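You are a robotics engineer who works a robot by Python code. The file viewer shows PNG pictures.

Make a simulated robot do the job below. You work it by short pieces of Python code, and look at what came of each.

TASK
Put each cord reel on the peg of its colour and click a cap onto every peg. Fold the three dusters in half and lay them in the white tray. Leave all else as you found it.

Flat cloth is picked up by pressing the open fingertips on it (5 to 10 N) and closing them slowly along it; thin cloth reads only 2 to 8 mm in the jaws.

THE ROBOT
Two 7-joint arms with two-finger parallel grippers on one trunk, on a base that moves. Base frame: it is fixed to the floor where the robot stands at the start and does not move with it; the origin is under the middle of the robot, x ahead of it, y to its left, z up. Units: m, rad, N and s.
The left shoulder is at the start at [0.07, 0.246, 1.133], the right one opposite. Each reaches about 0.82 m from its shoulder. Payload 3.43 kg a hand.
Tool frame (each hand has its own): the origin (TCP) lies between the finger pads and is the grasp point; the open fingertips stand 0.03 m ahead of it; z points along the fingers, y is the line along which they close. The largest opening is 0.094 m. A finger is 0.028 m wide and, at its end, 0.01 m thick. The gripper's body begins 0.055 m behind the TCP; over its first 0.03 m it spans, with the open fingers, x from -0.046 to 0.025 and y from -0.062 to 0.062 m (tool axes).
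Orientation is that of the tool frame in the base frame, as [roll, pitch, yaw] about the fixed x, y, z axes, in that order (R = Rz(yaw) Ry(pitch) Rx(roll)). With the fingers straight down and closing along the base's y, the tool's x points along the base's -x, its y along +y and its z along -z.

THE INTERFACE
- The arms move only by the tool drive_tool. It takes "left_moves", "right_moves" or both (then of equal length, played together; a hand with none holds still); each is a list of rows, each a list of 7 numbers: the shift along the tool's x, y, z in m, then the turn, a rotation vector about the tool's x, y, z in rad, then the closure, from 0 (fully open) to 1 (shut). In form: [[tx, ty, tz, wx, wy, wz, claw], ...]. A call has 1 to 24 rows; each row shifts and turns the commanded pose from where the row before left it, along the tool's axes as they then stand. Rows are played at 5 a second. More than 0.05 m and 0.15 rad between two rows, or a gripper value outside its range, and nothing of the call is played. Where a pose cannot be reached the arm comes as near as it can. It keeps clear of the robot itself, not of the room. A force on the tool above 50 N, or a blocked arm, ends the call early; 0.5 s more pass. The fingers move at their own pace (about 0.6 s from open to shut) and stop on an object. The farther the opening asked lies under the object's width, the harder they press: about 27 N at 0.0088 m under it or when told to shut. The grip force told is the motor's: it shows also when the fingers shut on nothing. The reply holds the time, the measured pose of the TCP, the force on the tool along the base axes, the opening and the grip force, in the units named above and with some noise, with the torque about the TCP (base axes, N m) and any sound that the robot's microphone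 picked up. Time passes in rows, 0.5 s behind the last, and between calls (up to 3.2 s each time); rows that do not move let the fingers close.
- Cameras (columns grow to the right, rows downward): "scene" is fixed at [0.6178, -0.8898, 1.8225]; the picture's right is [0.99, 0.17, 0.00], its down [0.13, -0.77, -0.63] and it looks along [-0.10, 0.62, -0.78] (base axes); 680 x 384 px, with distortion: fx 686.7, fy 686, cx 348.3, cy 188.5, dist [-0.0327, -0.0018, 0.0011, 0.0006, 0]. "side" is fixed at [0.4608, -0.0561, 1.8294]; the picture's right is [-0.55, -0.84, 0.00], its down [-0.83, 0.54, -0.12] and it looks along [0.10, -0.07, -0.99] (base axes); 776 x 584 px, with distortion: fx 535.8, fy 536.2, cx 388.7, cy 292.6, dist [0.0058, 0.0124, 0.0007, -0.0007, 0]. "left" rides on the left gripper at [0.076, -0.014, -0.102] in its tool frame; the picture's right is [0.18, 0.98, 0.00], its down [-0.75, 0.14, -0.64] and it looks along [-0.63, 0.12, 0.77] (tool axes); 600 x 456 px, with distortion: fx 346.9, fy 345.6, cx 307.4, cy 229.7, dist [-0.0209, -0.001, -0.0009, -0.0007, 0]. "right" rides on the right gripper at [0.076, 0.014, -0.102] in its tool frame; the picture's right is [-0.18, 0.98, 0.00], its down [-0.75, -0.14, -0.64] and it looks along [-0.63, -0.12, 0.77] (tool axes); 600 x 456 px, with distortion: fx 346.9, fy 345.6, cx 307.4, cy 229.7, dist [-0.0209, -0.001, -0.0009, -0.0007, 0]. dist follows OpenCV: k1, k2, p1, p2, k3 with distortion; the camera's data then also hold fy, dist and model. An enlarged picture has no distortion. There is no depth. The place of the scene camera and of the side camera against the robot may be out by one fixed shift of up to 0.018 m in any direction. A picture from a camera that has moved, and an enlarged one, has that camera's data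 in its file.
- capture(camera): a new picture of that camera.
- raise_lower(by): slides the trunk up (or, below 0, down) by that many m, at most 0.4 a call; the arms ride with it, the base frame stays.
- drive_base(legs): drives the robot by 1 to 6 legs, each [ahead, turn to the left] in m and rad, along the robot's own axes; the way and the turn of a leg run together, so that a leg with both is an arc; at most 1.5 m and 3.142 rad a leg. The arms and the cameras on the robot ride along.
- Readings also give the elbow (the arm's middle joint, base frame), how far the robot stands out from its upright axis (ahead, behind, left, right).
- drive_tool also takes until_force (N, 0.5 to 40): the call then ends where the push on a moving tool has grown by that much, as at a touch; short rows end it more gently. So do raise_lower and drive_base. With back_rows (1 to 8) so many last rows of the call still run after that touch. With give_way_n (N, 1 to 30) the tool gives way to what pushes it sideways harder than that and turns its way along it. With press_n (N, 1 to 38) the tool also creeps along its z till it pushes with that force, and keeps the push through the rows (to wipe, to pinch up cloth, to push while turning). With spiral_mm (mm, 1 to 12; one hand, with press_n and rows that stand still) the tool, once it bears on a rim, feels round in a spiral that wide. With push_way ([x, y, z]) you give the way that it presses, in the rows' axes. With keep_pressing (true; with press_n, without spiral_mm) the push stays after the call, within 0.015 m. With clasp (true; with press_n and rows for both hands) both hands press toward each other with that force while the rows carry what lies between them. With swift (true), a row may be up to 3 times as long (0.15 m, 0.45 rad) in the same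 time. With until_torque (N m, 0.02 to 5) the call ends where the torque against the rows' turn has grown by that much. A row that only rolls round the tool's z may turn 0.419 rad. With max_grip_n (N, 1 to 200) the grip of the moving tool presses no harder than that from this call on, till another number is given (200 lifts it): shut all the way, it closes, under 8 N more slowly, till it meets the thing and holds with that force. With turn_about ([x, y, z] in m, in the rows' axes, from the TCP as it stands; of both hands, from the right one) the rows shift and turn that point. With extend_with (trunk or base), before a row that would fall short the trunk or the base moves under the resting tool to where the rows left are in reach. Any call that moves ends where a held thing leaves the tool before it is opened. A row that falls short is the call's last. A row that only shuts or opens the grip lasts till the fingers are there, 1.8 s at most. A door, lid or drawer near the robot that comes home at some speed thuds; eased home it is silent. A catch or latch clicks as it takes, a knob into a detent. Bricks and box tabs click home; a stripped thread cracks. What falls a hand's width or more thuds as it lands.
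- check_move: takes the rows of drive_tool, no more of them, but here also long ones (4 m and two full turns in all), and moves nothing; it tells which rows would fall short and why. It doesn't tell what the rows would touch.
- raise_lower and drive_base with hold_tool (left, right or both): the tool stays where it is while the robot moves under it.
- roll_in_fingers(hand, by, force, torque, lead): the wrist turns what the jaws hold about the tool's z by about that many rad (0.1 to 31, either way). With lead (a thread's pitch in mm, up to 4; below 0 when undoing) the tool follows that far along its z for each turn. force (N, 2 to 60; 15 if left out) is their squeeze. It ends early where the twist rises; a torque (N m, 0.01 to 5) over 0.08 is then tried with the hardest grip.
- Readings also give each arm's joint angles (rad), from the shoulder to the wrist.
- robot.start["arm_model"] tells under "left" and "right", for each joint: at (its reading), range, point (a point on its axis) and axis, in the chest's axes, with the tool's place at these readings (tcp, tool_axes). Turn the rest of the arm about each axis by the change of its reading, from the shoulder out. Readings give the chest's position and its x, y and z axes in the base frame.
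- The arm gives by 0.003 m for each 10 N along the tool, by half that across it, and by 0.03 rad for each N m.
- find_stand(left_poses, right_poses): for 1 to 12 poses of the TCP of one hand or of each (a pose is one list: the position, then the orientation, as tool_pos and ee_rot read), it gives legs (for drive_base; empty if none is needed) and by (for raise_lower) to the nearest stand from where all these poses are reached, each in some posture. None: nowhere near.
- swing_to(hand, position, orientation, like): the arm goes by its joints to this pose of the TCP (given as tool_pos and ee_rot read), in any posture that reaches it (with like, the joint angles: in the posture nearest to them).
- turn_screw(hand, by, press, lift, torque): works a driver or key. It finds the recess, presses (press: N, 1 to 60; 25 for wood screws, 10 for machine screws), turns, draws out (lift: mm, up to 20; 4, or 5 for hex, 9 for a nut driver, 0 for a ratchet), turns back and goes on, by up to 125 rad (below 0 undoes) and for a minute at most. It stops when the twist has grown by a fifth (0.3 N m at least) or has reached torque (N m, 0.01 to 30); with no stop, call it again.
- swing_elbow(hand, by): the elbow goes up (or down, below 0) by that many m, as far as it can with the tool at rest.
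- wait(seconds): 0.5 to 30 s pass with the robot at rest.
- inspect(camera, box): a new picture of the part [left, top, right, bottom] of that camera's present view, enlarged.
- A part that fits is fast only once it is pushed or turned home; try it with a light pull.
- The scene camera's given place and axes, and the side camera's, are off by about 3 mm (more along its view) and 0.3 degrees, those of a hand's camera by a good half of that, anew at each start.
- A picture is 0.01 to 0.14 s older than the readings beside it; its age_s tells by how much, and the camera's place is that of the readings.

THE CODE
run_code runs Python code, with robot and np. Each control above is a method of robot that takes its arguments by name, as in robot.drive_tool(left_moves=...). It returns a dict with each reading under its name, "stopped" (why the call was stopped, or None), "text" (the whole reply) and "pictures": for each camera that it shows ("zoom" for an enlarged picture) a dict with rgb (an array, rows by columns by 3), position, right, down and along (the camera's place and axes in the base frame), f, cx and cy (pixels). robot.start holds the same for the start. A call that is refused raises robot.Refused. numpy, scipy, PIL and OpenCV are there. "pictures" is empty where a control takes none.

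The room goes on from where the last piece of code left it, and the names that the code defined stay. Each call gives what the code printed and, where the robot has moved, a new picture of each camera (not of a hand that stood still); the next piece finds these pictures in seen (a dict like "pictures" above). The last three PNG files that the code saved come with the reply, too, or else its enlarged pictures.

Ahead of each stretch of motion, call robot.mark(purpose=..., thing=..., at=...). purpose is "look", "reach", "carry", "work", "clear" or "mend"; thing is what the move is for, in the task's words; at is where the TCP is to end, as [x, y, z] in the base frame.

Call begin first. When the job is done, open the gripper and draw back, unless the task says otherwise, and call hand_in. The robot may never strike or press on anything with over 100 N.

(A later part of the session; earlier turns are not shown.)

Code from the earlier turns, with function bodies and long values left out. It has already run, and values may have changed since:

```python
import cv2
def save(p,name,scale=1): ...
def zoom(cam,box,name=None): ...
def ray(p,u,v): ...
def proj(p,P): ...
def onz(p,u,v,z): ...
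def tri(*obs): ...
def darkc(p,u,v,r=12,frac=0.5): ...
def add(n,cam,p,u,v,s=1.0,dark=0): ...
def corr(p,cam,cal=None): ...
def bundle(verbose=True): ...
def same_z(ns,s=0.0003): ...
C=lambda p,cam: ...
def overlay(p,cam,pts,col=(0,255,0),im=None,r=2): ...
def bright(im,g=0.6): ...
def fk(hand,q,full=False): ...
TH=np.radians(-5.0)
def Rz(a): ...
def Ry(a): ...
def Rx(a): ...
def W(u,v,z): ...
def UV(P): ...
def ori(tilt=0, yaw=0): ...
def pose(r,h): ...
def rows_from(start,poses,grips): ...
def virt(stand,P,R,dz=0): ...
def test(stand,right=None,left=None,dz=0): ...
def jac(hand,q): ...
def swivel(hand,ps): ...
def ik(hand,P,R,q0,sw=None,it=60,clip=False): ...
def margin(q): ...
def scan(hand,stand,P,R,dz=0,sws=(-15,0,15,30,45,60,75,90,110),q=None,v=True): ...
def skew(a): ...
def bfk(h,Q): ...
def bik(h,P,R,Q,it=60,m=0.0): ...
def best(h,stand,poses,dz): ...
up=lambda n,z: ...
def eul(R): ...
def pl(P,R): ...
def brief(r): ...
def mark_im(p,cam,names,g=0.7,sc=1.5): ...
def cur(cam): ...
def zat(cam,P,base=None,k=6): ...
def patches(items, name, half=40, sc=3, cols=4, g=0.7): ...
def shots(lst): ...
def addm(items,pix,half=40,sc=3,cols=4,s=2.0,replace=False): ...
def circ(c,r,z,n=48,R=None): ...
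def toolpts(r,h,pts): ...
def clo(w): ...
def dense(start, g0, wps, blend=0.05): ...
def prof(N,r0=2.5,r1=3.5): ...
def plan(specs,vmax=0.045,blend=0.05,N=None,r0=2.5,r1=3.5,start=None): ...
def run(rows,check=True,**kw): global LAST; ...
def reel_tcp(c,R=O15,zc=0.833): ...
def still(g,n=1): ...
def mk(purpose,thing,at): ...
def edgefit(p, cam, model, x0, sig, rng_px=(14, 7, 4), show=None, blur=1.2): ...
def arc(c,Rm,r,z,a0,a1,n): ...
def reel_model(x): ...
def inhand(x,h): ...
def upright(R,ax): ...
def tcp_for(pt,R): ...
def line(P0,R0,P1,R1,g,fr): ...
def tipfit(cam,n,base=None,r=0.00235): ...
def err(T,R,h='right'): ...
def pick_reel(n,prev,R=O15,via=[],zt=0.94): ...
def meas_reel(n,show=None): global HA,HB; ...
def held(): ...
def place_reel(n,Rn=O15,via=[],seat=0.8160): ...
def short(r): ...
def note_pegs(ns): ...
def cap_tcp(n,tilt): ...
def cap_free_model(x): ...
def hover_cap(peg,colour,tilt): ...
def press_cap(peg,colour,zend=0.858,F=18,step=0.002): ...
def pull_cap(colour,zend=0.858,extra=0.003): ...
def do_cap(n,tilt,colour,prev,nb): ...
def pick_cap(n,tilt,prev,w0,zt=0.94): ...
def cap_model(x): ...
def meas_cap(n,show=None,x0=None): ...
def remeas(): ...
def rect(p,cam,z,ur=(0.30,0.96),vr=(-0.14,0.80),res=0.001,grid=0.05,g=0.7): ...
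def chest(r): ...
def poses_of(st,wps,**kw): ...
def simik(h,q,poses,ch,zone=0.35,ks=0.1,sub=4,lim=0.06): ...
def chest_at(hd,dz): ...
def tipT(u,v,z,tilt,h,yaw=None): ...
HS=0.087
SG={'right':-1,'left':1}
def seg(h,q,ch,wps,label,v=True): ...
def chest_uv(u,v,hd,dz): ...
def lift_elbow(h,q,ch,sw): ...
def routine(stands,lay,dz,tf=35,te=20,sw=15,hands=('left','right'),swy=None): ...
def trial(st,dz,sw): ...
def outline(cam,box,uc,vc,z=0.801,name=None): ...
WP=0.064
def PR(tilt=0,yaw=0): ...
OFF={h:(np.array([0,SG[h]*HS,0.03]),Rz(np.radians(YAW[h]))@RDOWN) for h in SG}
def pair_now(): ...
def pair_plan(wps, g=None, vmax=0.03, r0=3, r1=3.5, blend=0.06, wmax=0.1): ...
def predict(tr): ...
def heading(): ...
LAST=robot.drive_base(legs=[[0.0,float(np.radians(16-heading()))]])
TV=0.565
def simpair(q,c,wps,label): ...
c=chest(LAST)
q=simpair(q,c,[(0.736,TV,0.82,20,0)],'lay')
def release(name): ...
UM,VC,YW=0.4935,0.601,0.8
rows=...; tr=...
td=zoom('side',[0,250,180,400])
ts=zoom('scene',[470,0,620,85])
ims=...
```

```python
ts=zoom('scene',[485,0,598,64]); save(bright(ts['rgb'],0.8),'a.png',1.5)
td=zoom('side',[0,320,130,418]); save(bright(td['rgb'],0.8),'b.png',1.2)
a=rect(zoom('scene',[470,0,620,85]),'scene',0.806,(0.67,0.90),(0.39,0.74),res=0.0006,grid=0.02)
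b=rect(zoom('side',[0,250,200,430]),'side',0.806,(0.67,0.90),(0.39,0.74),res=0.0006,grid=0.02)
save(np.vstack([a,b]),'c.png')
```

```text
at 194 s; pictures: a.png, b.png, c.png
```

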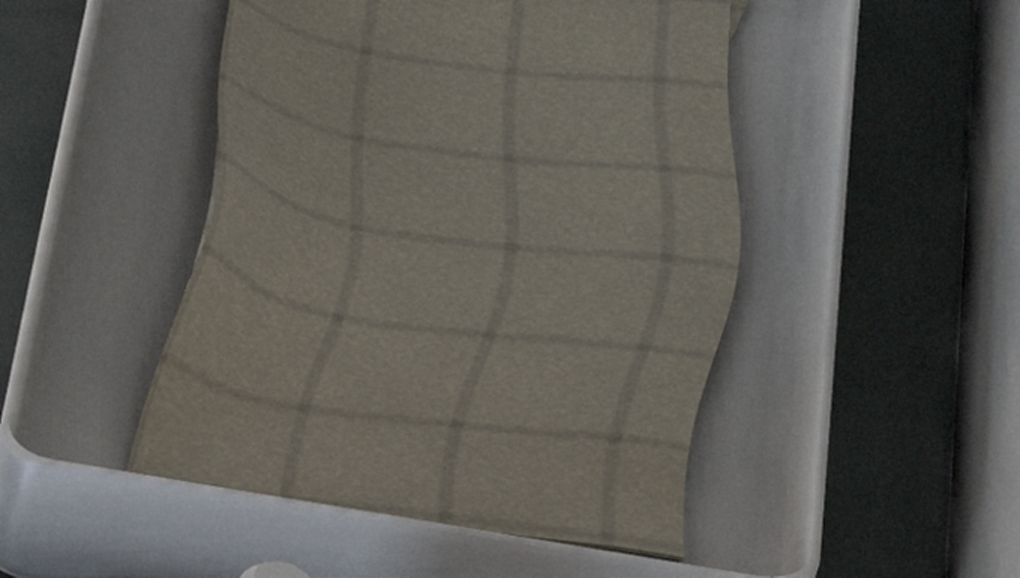

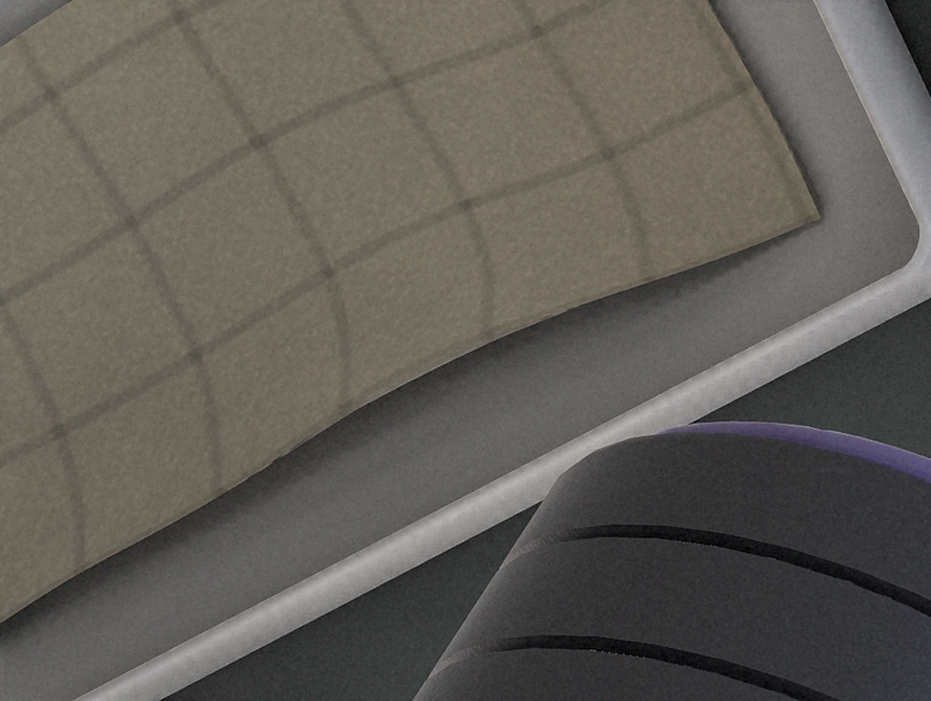

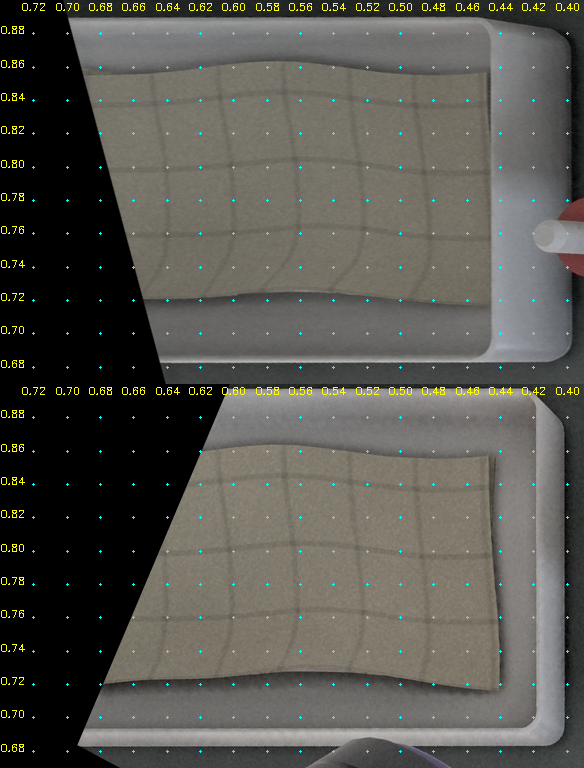

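```python
def pinch(name,UM,VC,YW,down=True):
    if down:
        rows,tr=pair_plan([(UM,VC,0.8055,0,YW)],vmax=0.015,r0=1,r1=2); run(rows)
    mk('work',name+' duster',tipT(UM,VC-HS,0.801,0,'right')[0])
    gs=[clo(WP)]*5+[clo(w) for w in np.linspace(WP,0,12)[1:]]+[1.0]
    rr=[[0,0,0,0,0,0,float(x)] for x in gs]
    run({'right_moves':rr,'left_moves':rr},check=False,press_n=7)
    ims=[rect(cur(h),h,0.801,(0.33,0.66),(VC+SG[h]*HS-0.06,VC+SG[h]*HS+0.06),res=0.0005,grid=0.02) for h in ('left','right')]
    for im in ims: cv2.line(im,(0,int((0.66-UM)/0.0005)),(240,int((0.66-UM)/0.0005)),(0,255,0),1)
    save(np.hstack(ims),'c.png')
pinch('yellow',UM,VC,YW)
rows,tr=pair_plan([(UM+0.025,VC-0.003,0.93,0,YW,0.04),(0.59,0.585,0.982,7,0,0.05),(0.845,TV,0.982,30,0,0.03),(0.852,TV,0.95,30,0)],vmax=0.026); predict(tr)
print(robot.check_move(**{k:v[:24] for k,v in rows.items()})['text'])
```

```text
t=195.4 stopped=None
 right uvz [0.4946 0.5143 0.8352] F [-0.2  0.3  0.1] T [-0.02 -0.03  0.01] w 0.0644 gf 0.0 elbow [0.531 0.276 1.259] q [ 1.93 -0.24  0.82  1.65 -0.91 -0.89  0.48]
 left uvz [0.4923 0.6876 0.8351] F [0.2 0.6 0.5] T [-0.07  0.04  0.  ] w 0.0644 gf 0.1 elbow [0.369 0.725 1.335] q [ 2.25  0.26  0.13  2.04 -0.81 -0.39 -0.98]
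t=203.9 stopped=None
 right uvz [0.4939 0.514  0.8313] F [-1.4  0.4  7. ] T [-0.15  0.07  0.02] w 0.0060 gf 3.7 elbow [0.531 0.278 1.257] q [ 1.92 -0.24  0.81  1.64 -0.91 -0.88  0.48]
 left uvz [0.492  0.6868 0.8309] F [ 0.4 -1.2  6.6] T [ 0.01 -0.08 -0.01] w 0.0024 gf 21.2 elbow [0.373 0.722 1.332] q [ 2.24  0.25  0.12  2.04 -0.82 -0.37 -0.98] 
  left_mean force: [0.06, 0.47, 6.21] 
  right_mean force: [-1.06, 0.64, 6.37]
  predict right 22 rows; end q [ 1.88  0.    0.85  1.03 -1.12 -1.14  0.06] elbow [0.564 0.216 1.251] max v 0.271 sw 46 margin 0.19 step 0.08
  predict left 22 rows; end q [ 1.92  0.08  0.54  0.92 -0.52 -0.72 -1.19] elbow [0.428 0.675 1.258] max v 0.739 sw 31 margin 0.39 step 0.12
every row is in reach
at 204 s; pictures: scene, right, left, side, c.png
```

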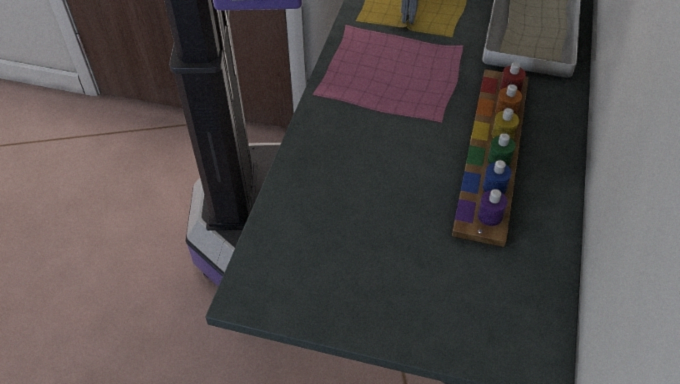

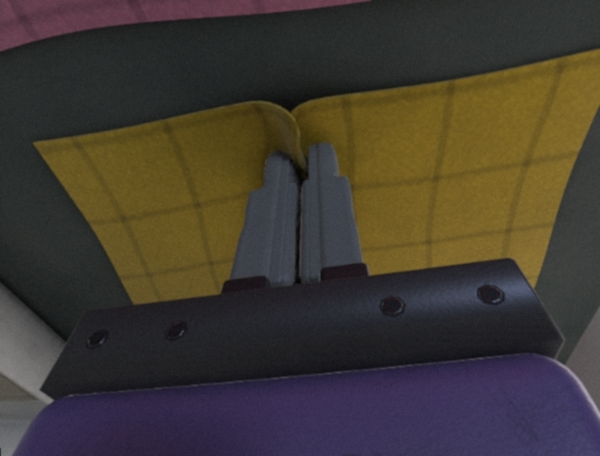

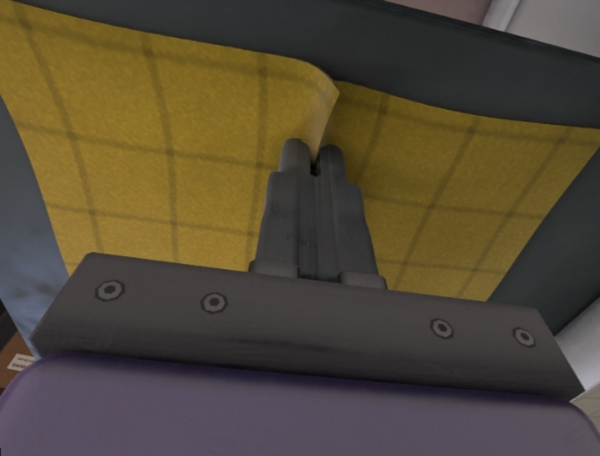

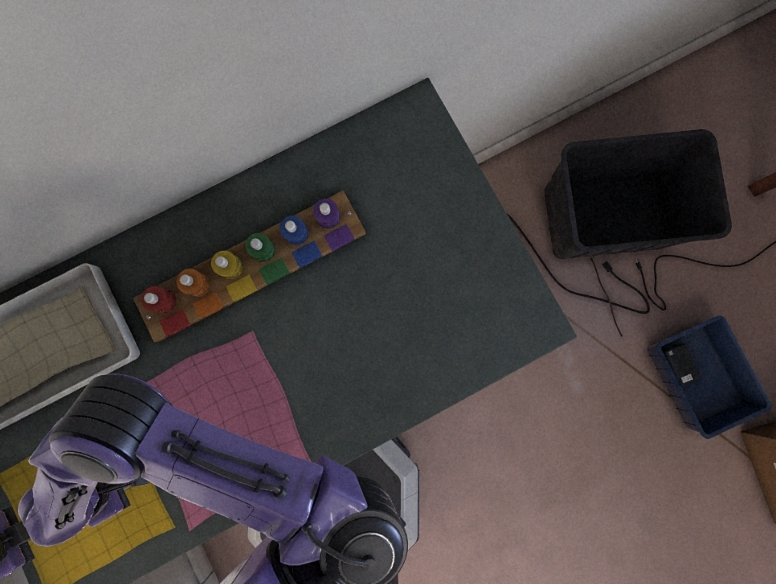

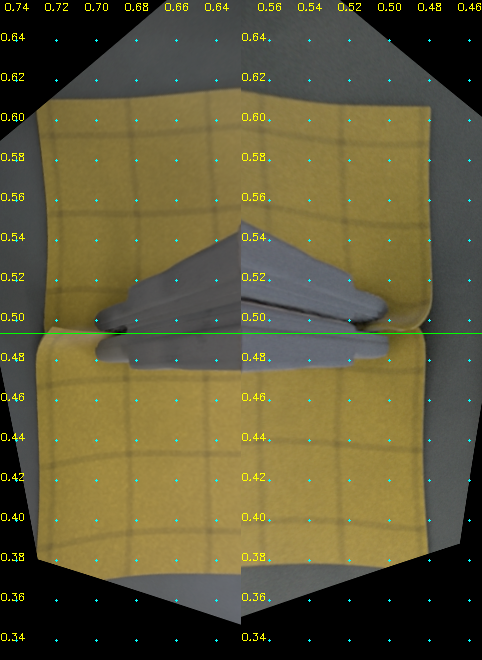

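```python
r=robot.capture(camera='right'); print({k:v for k,v in r.items() if 'grip' in k})
if r.get('right_grip_force',0)<15:
    run({'right_moves':still(1.0),'left_moves':still(1.0)},check=False)
    r=LAST
assert r['right_grip_force']>15 and r['right_grip_width']>0.0012
rows,tr=pair_plan([(UM+0.025,VC-0.003,0.93,0,YW,0.04),(0.59,0.585,0.982,7,0,0.05),(0.845,TV,0.982,30,0,0.03),(0.852,TV,0.95,30,0)],vmax=0.026)
mk('work','yellow duster',tr['right'][-1][0])
run(rows)
ts=zoom('scene',[510,0,630,68]); td=zoom('side',[0,245,120,335])
save(bright(ts['rgb']),'a.png'); save(bright(td['rgb']),'b.png')
```

```text
{}
t=204.2 stopped=None
 right uvz [0.4939 0.514  0.8313] F [-1.5  0.6  6.4] T [-0.14  0.06  0.02] w 0.0060 gf 3.3 elbow [0.531 0.278 1.257] q [ 1.92 -0.24  0.81  1.64 -0.91 -0.88  0.48]
 left uvz [0.492  0.6868 0.8309] F [ 0.5 -0.9  6.5] T [-0.05 -0.04 -0.01] w 0.0024 gf 20.6 elbow [0.373 0.722 1.332] q [ 2.24  0.25  0.12  2.04 -0.82 -0.37 -0.98] 
  left_mean force: [0.17, -1.04, 6.41] 
  right_mean force: [-1.38, 0.83, 6.59]
Traceback (most recent call last):
  File "code78", line 6, in <module>
    assert r['right_grip_force']>15 and r['right_grip_width']>0.0012
           ^^^^^^^^^^^^^^^^^^^^^^^^^^^^^^^^^^^^^^^^^^^^^^^^^^^^^^^^^
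AssertionError
at 204 s; pictures: scene, side
```

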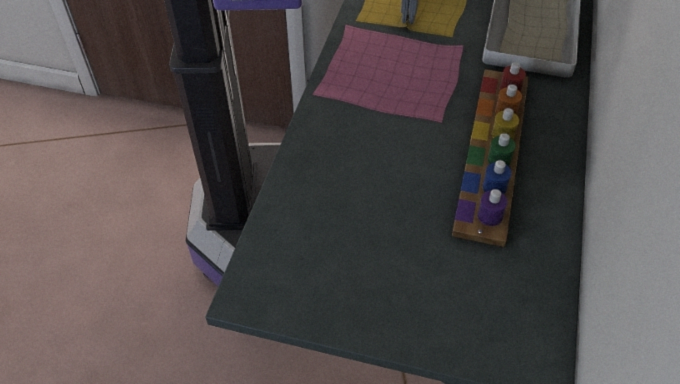

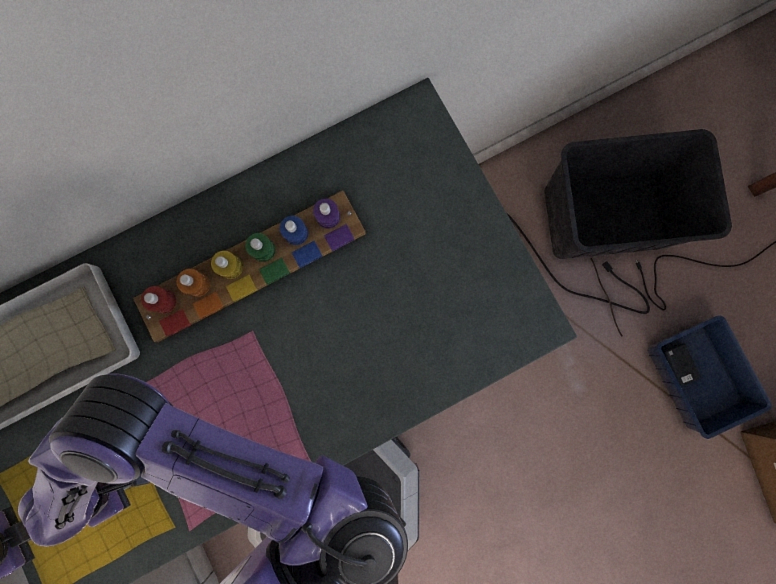

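```python
mk('mend','yellow duster',LAST['right_tool_pos'])
run({'right_moves':still(clo(0.011))+still(1.0,2)},check=False)
```

```text
t=210.4 stopped=None
 right uvz [0.4942 0.5141 0.8316] F [0.7 2.7 1.7] T [-0.07  0.    0.04] w 0.0032 gf 5.2 elbow [0.53  0.279 1.258] q [ 1.92 -0.24  0.81  1.64 -0.91 -0.87  0.48]
 left uvz [0.4921 0.6867 0.8309] F [-0.3 -1.9  7.2] T [-0.02 -0.04 -0.02] w 0.0024 gf 20.6 elbow [0.373 0.722 1.332] q [ 2.24  0.25  0.12  2.04 -0.82 -0.37 -0.98] 
  left_mean force: [-0.56, -1.76, 7.36] 
  right_mean force: [0.8, 2.4, 1.61]
at 210 s; pictures: scene, side
```

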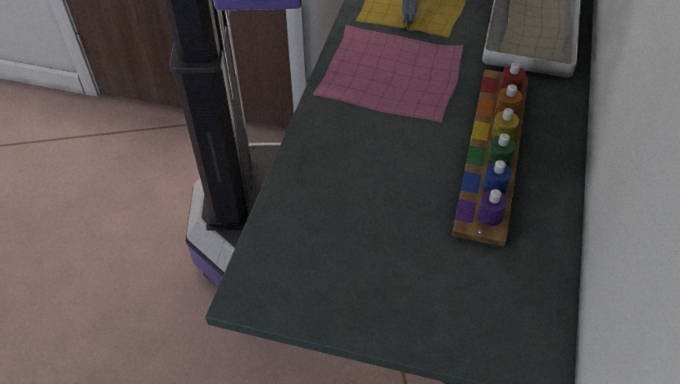

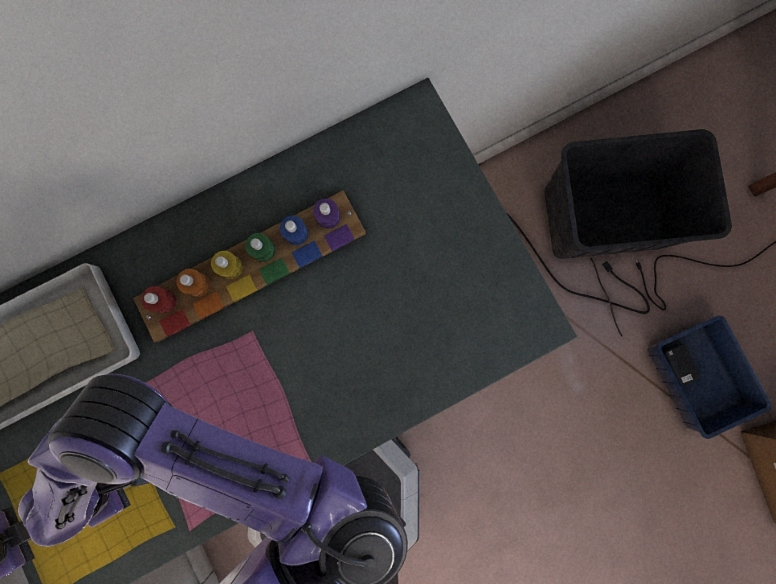

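```python
print(LAST['text'])
save(bright(zoom('right',[220,80,390,209])['rgb']),'a.png',1.4)
save(bright(zoom('left',[230,60,400,189])['rgb']),'b.png',1.4)
```

```text
time: 210.4
left_tool_pos: [0.5501, 0.6412, 0.8309]
left_ee_rot: [-3.142, -0.004, 1.499]
left_ft_force: [-0.5, -1.9, 7.2]
left_mean force: [-0.56, -1.76, 7.36]
left_ft_torque: [-0.02, -0.04, -0.02]
left_grip_width: 0.0024
left_grip_force: 20.6
left_joint angles: [2.238, 0.25, 0.124, 2.037, -0.819, -0.374, -0.979]
left_elbow: [0.435, 0.687, 1.332]
right_tool_pos: [0.5371, 0.4691, 0.8316]
right_ee_rot: [-3.138, 0.0, -1.639]
right_ft_force: [0.9, 2.6, 1.7]
right_mean force: [0.8, 2.4, 1.61]
right_ft_torque: [-0.07, 0.01, 0.04]
right_grip_width: 0.0032
right_grip_force: 5.2
right_joint angles: [1.925, -0.244, 0.806, 1.642, -0.913, -0.873, 0.48]
right_elbow: [0.552, 0.232, 1.258]
right joints allow a turn about the tool's z of: [0.698, -3.665]
trunk travel left (down, up): [-0.761, 0.079]
robot x, y, heading: [0.1955, 0.3206, 0.199]
stands out: [0.47, 0.27, 0.38, 0.31]
chest position: [0.192, 0.3179, 1.1812]
chest axes: [[0.9806, 0.196, 0.0007], [-0.196, 0.9806, 0.0004], [-0.0006, -0.0005, 1.0]]
at 210 s; pictures: a.png, b.png
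```

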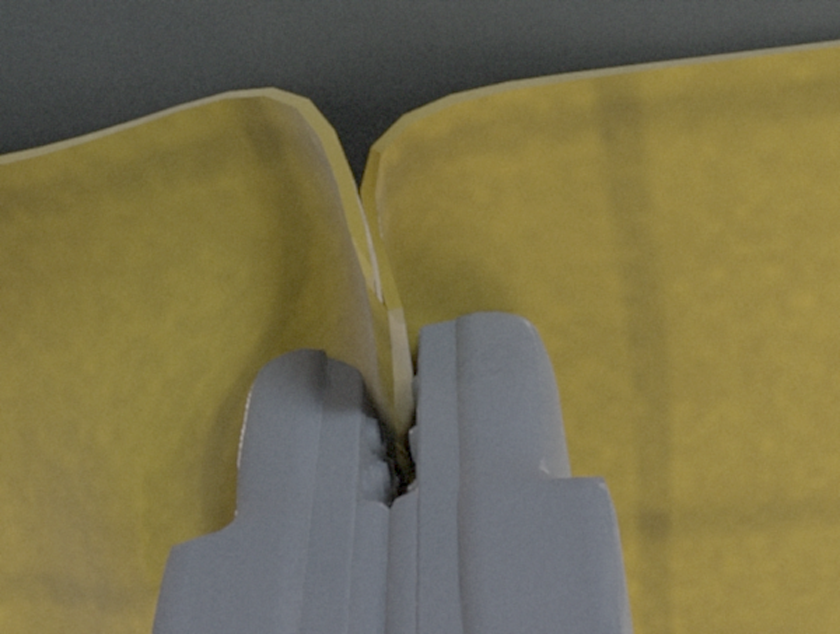

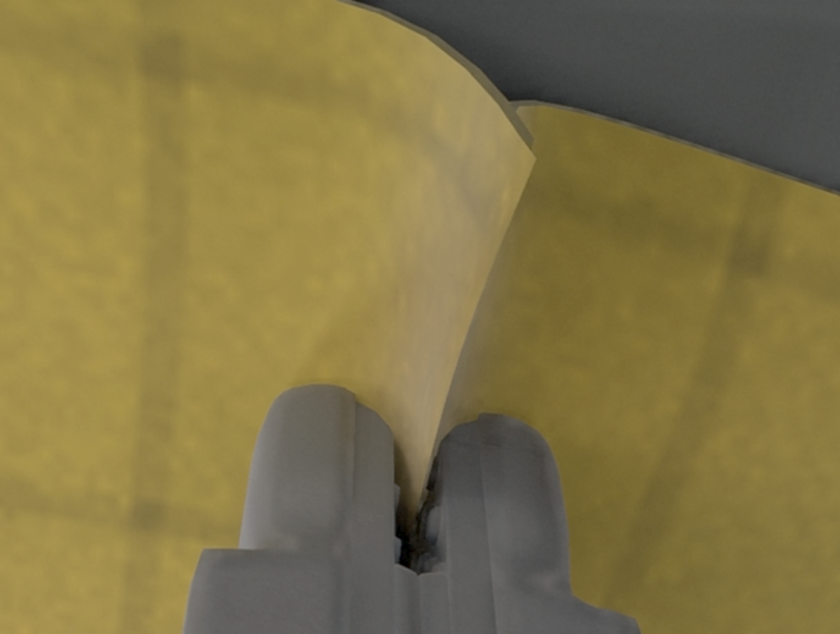

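```python
mk('work','yellow duster',LAST['right_tool_pos'])
run({'right_moves':still(1.0,2)},check=False,max_grip_n=22)
```

```text
t=210.9 stopped=None
 right uvz [0.4939 0.5141 0.8317] F [0.8 2.8 1.7] T [-0.08 -0.03  0.05] w 0.0024 gf 27.1 elbow [0.53  0.279 1.258] q [ 1.93 -0.24  0.8   1.64 -0.92 -0.87  0.48]
 left uvz [0.4921 0.6867 0.8309] F [-0.4 -1.7  7.6] T [-0.06 -0.06 -0.02] w 0.0024 gf 20.8 elbow [0.373 0.722 1.332] q [ 2.24  0.25  0.12  2.04 -0.82 -0.37 -0.98] 
  left_mean force: [-0.59, -1.87, 7.41] 
  right_mean force: [0.81, 2.55, 1.78]
at 211 s; pictures: scene, side
```

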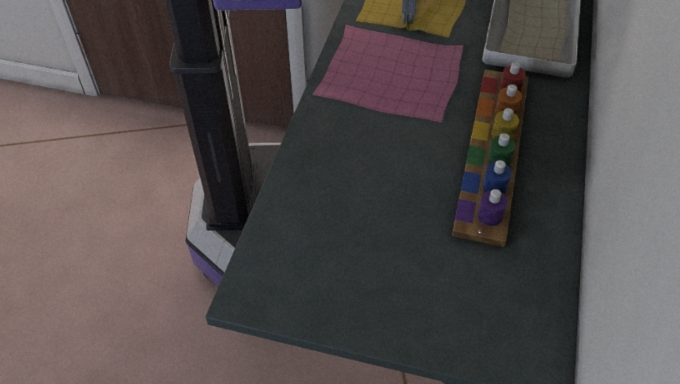

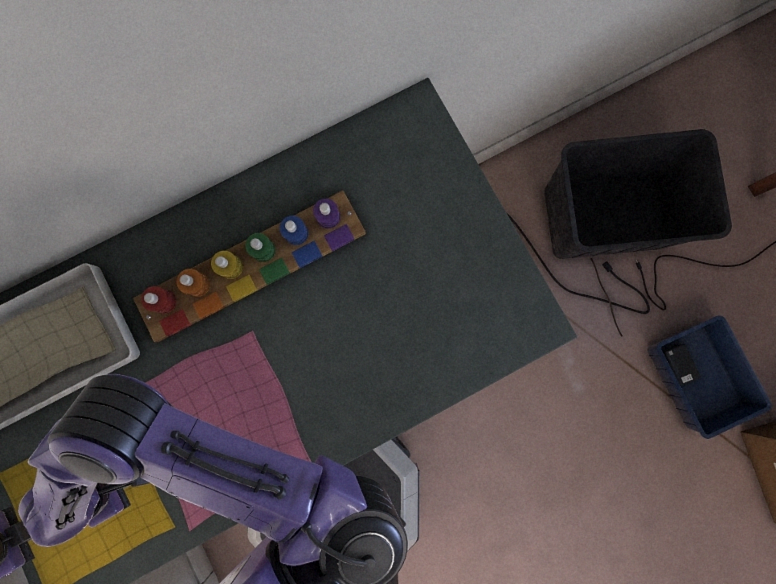

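```python
rows,tr=pair_plan([(UM+0.025,VC-0.003,0.93,0,YW,0.04),(0.59,0.585,0.987,7,0,0.05),(0.845,TV,0.987,30,0,0.03),(0.852,TV,0.953,30,0)],vmax=0.026); predict(tr)
mk('work','yellow duster',tr['right'][-1][0])
run(rows)
ts=zoom('scene',[510,0,630,68]); td=zoom('side',[0,245,120,335])
save(bright(ts['rgb']),'a.png'); save(bright(td['rgb']),'b.png')
```

```text
predict right 22 rows; end q [ 1.89  0.01  0.85  1.03 -1.12 -1.15  0.06] elbow [0.564 0.215 1.253] max v 0.271 sw 46 margin 0.19 step 0.08
  predict left 22 rows; end q [ 1.93  0.08  0.54  0.93 -0.51 -0.73 -1.19] elbow [0.428 0.675 1.26 ] max v 0.739 sw 31 margin 0.38 step 0.12
t=216.0 stopped=None
 right uvz [0.8392 0.4787 0.9738] F [-1.3  5.1  0.5] T [-0.26 -0.05 -0.07] w 0.0024 gf 27.1 elbow [0.561 0.225 1.257] q [ 1.91 -0.03  0.77  1.01 -1.04 -1.1   0.01]
 left uvz [0.8376 0.6522 0.9746] F [ 0.5 -2.6 -0.1] T [-0.13  0.07 -0.02] w 0.0024 gf 20.8 elbow [0.43  0.675 1.258] q [ 1.92  0.08  0.54  0.92 -0.48 -0.73 -1.2 ]
at 216 s; pictures: scene, right, left, side, a.png, b.png
```

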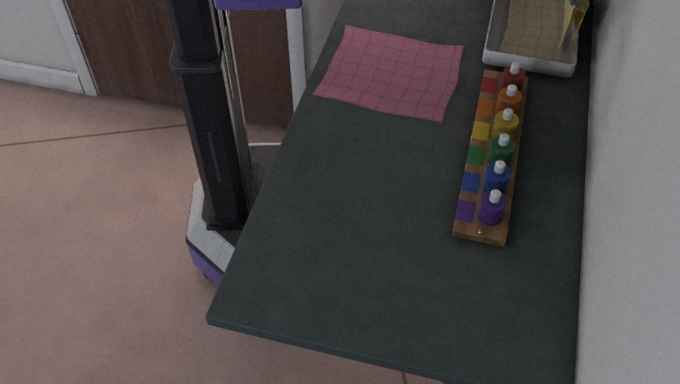

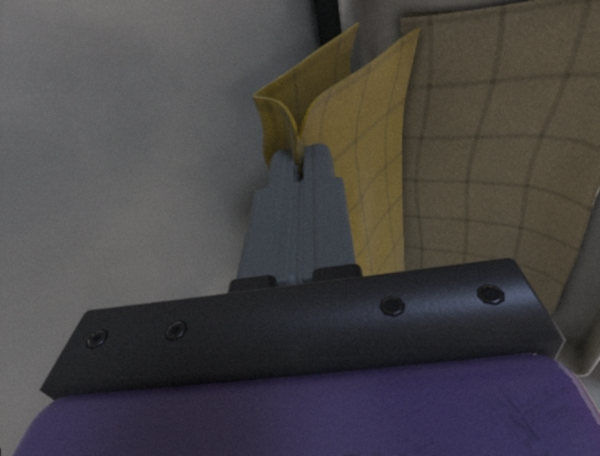

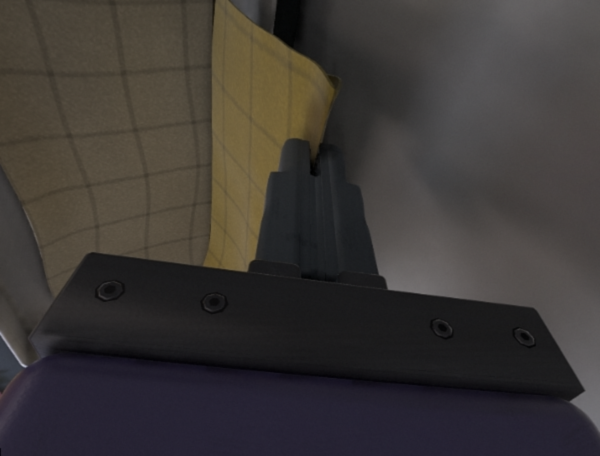

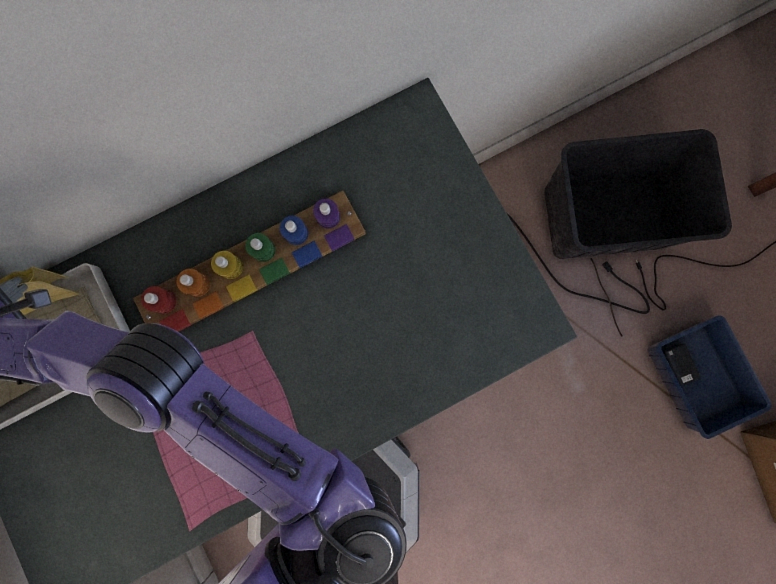

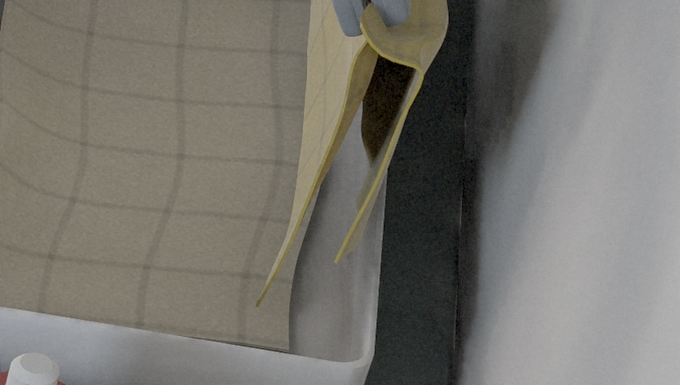

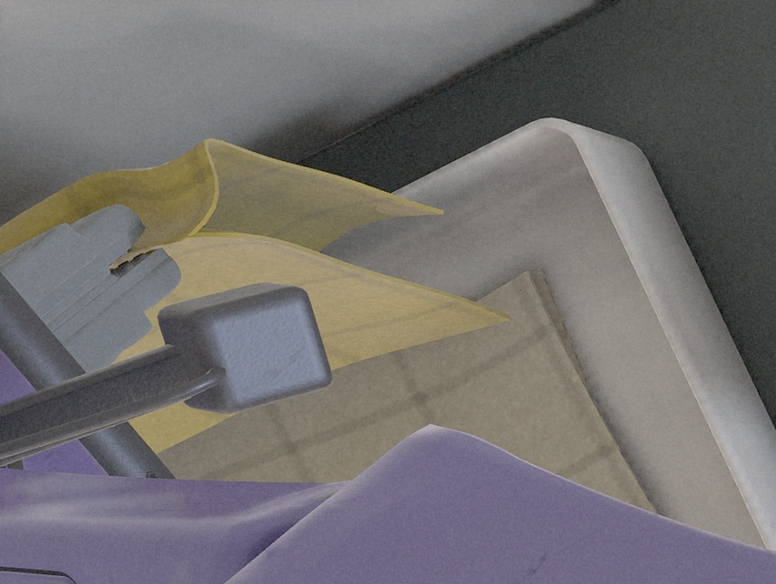

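```python
pr=cur('right'); pl_=cur('left')
for a,b,c_ in [((258,305),(510,320),(420,28)),((337,261),(443,212),(358,23))]:
    X,e=tri((corr(ts,'scene'),*a),(corr(td,'side'),*b),(corr(pr,'right'),*c_)); print(UV(X),e)
for q in [(215,2),(212,150),(209,255)]: print([np.round(UV(onz(corr(pl_,'left'),*q,zz)),3) for zz in (0.82,0.83)])
save(bright(zoom('left',[180,0,380,152])['rgb'],0.5),'a.png')
save(bright(zoom('right',[230,0,450,167])['rgb'],0.5),'b.png')
```

```text
[0.84   0.4501 0.8235] [0.0004, 0.0011, 0.0007]
[0.8627 0.4372 0.8608] [0.0001, 0.001, 0.0009]
[array([0.852, 0.69 , 0.82 ]), array([0.849, 0.691, 0.83 ])]
[array([0.852, 0.591, 0.82 ]), array([0.848, 0.596, 0.83 ])]
[array([0.85 , 0.475, 0.82 ]), array([0.847, 0.486, 0.83 ])]
at 216 s; pictures: a.png, b.png
```

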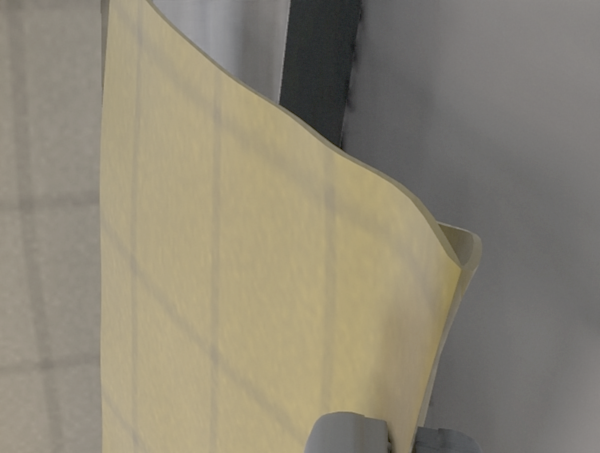

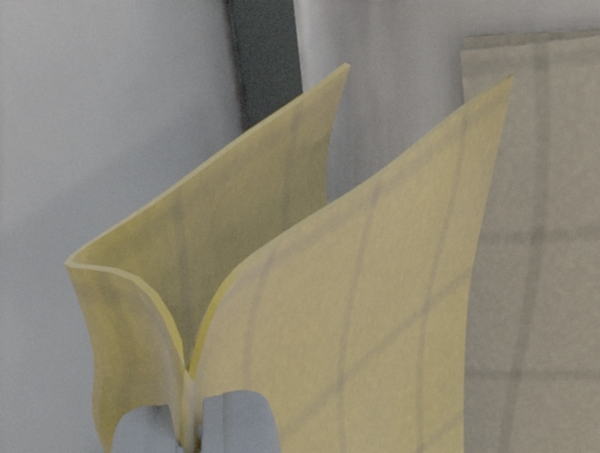

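```python
X,e=tri((corr(ts,'scene'),421,72),(corr(td,'side'),208,140),(corr(pr,'right'),253,96)); print('ridge',UV(X),e)
def spacing(hs):
    for h in SG: OFF[h]=(np.array([0,SG[h]*hs,0.03]),OFF[h][1])
spacing(0.0843)
rows,tr=pair_plan([(0.846,TV,0.956,24,0)],vmax=0.008,r0=1,r1=1.5,wmax=0.04); predict(tr)
mk('mend','yellow duster',tr['right'][-1][0])
run(rows)
ts=zoom('scene',[510,0,630,68]); td=zoom('side',[0,245,120,335])
save(bright(ts['rgb']),'a.png'); save(bright(td['rgb']),'b.png')
```

```text
ridge [0.8715 0.4429 0.9481] [0.0006, 0.0008, 0.0014]
  predict right 4 rows; end q [ 1.89 -0.02  0.83  0.94 -0.92 -1.2  -0.07] elbow [0.562 0.224 1.252] max v 0.224 sw 44 margin 0.37 step 0.04
  predict left 4 rows; end q [ 1.9   0.05  0.57  0.81 -0.41 -0.93 -1.19] elbow [0.435 0.667 1.25 ] max v 0.673 sw 32 margin 0.45 step 0.06
t=217.4 stopped=None
 right uvz [0.8332 0.4807 0.9827] F [-0.8  2.3 -0.8] T [-0.31 -0.1  -0.09] w 0.0024 gf 26.8 elbow [0.562 0.224 1.253] q [ 1.89 -0.02  0.83  0.95 -0.92 -1.2  -0.06]
 left uvz [0.8334 0.6503 0.983 ] F [ 0.5  0.9 -0.3] T [-0.15  0.06 -0.06] w 0.0024 gf 20.5 elbow [0.433 0.667 1.253] q [ 1.9   0.05  0.56  0.82 -0.42 -0.91 -1.18]
at 218 s; pictures: scene, right, left, side, a.png, b.png
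```

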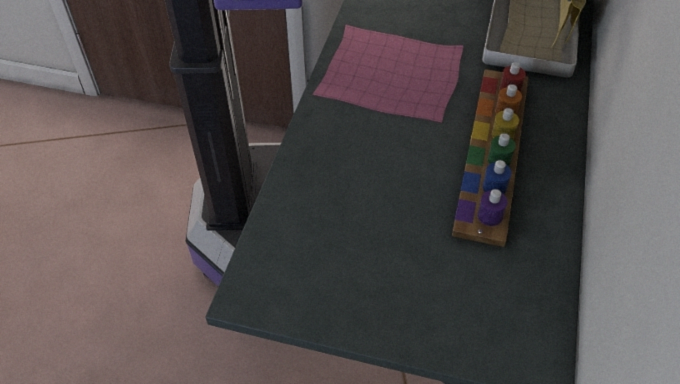

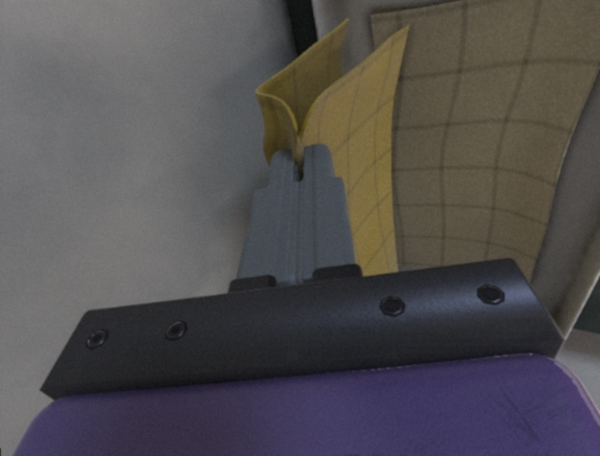

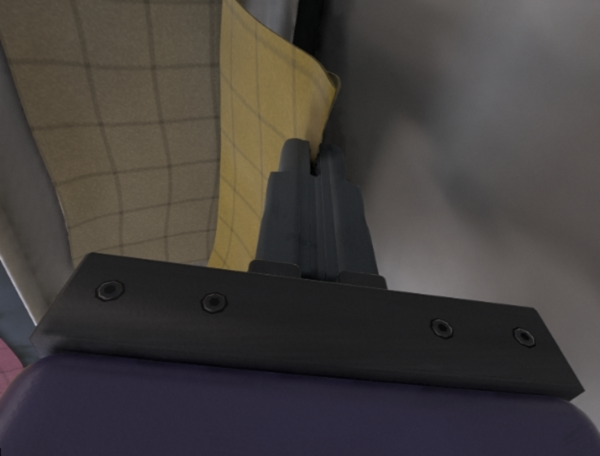

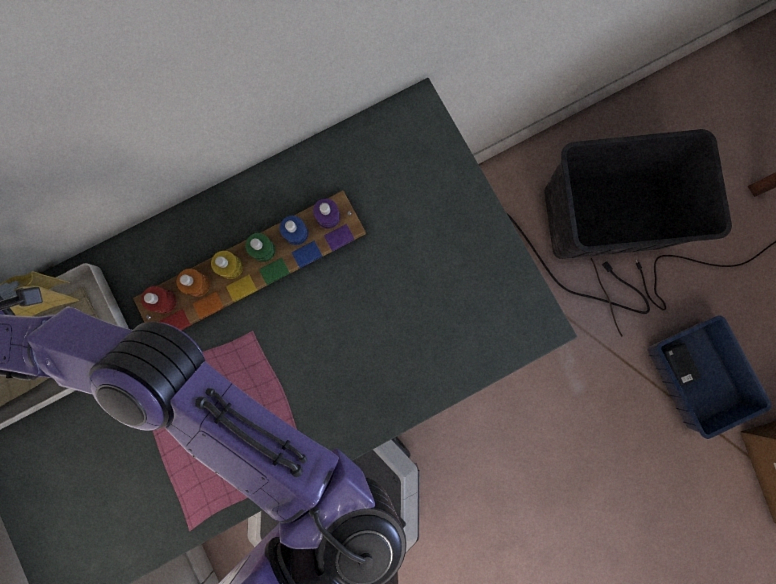

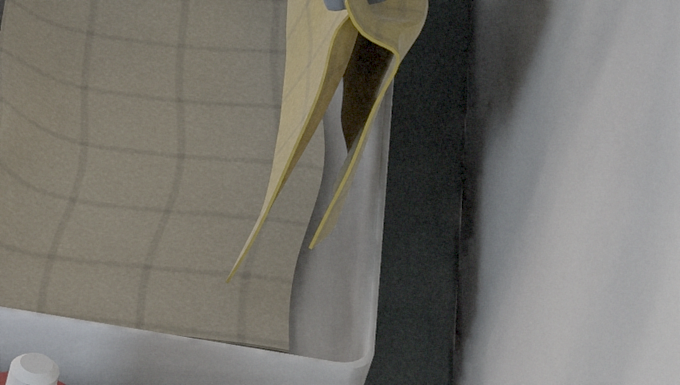

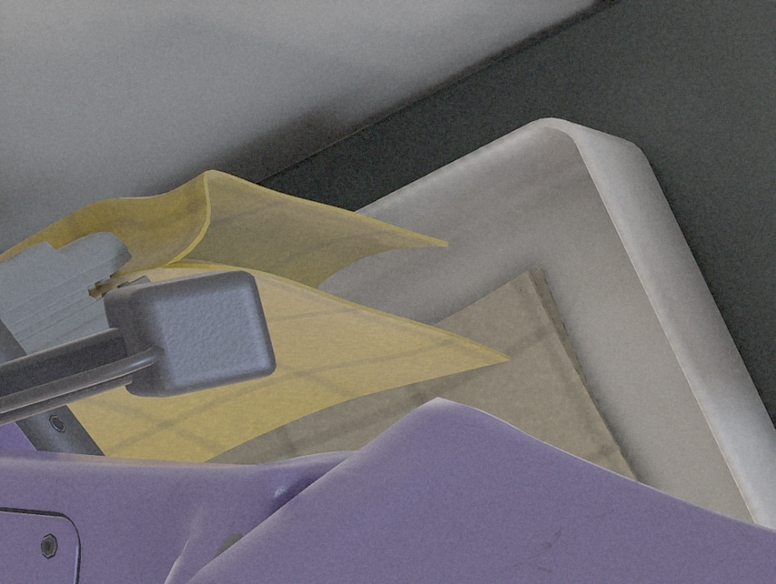

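```python
save(bright(zoom('right',[225,75,355,174])['rgb'],0.5),'a.png',1.4)
save(bright(zoom('side',[0,258,70,310])['rgb'],0.6),'b.png')
save(bright(zoom('left',[270,55,380,160])['rgb'],0.4),'c.png',1.2)
```

```text
at 218 s; pictures: a.png, b.png, c.png
```

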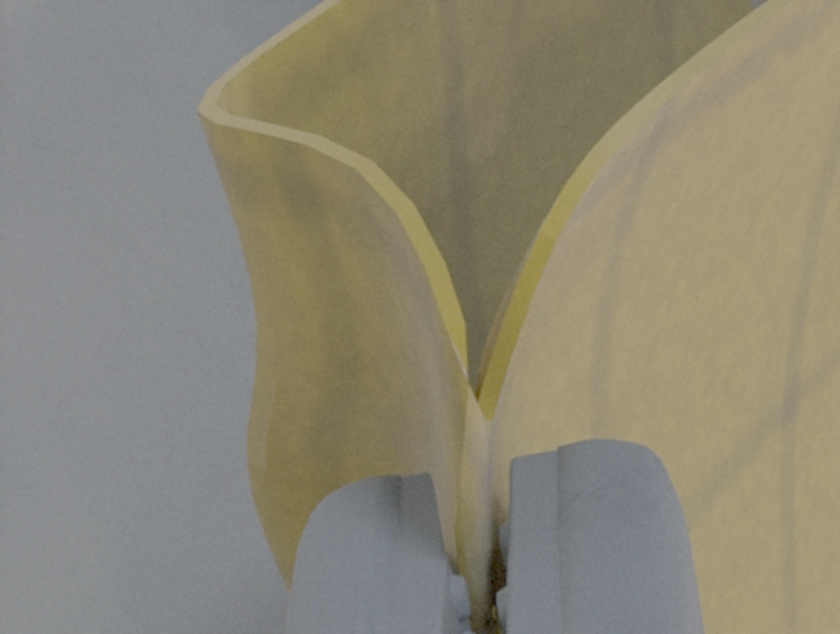

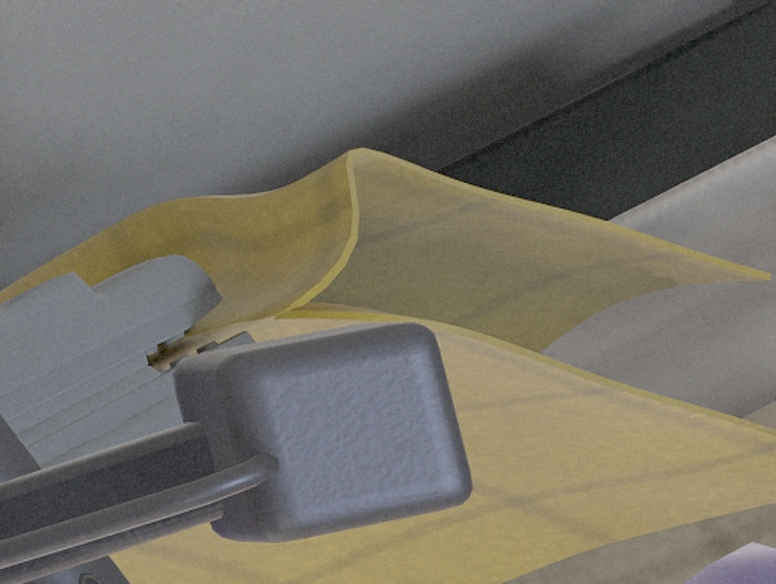

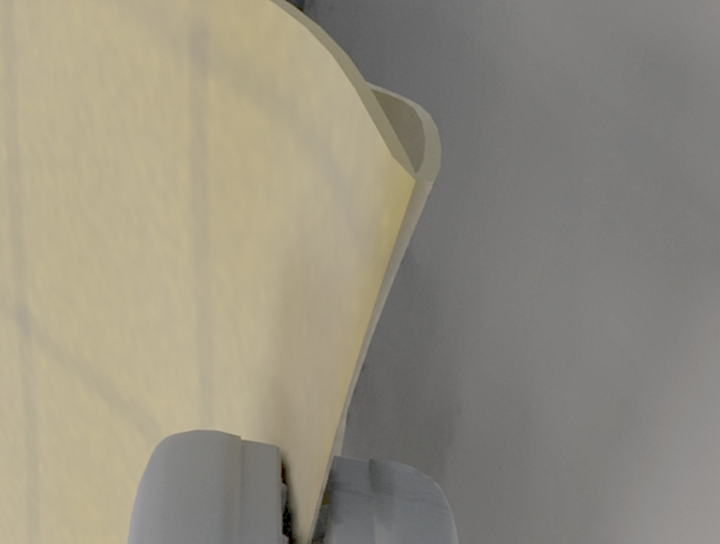

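```python
rows,tr=pair_plan([(0.852,TV,0.943,28,0,0.006),(0.864,TV,0.934,31,0,0.005),(0.826,TV,0.919,29,0,0.02),(0.743,TV,0.829,21,0,0.01),(0.734,TV,0.820,20,0)],vmax=0.014,r0=1.5,r1=3); predict(tr)
mk('carry','yellow duster',tr['right'][-1][0])
run(rows)
ts=zoom('scene',[470,0,620,85]); save(bright(ts['rgb']),'a.png')
td=zoom('side',[0,250,180,400]); save(bright(td['rgb']),'b.png')
```

```text
predict right 16 rows; end q [ 1.83 -0.07  0.69  1.3  -1.15 -0.94  0.28] elbow [0.561 0.235 1.234] max v 0.235 sw 39 margin 0.33 step 0.07
  predict left 16 rows; end q [ 1.96  0.08  0.33  1.36 -0.62 -0.42 -1.1 ] elbow [0.426 0.681 1.266] max v 0.681 sw 20 margin 0.45 step 0.11
t=221.4 stopped=None
 right uvz [0.7232 0.4811 0.8481] F [-0.4  1.6 -0.3] T [-0.22 -0.06 -0.03] w 0.0024 gf 27.4 elbow [0.559 0.238 1.236] q [ 1.84 -0.08  0.68  1.3  -1.13 -0.92  0.28]
 left uvz [0.7228 0.6504 0.8485] F [0.7 0.4 0.6] T [-0.07  0.08 -0.01] w 0.0024 gf 20.9 elbow [0.425 0.68  1.268] q [ 1.97  0.08  0.32  1.37 -0.61 -0.41 -1.1 ]
at 221 s; pictures: scene, right, left, side, a.png, b.png
```

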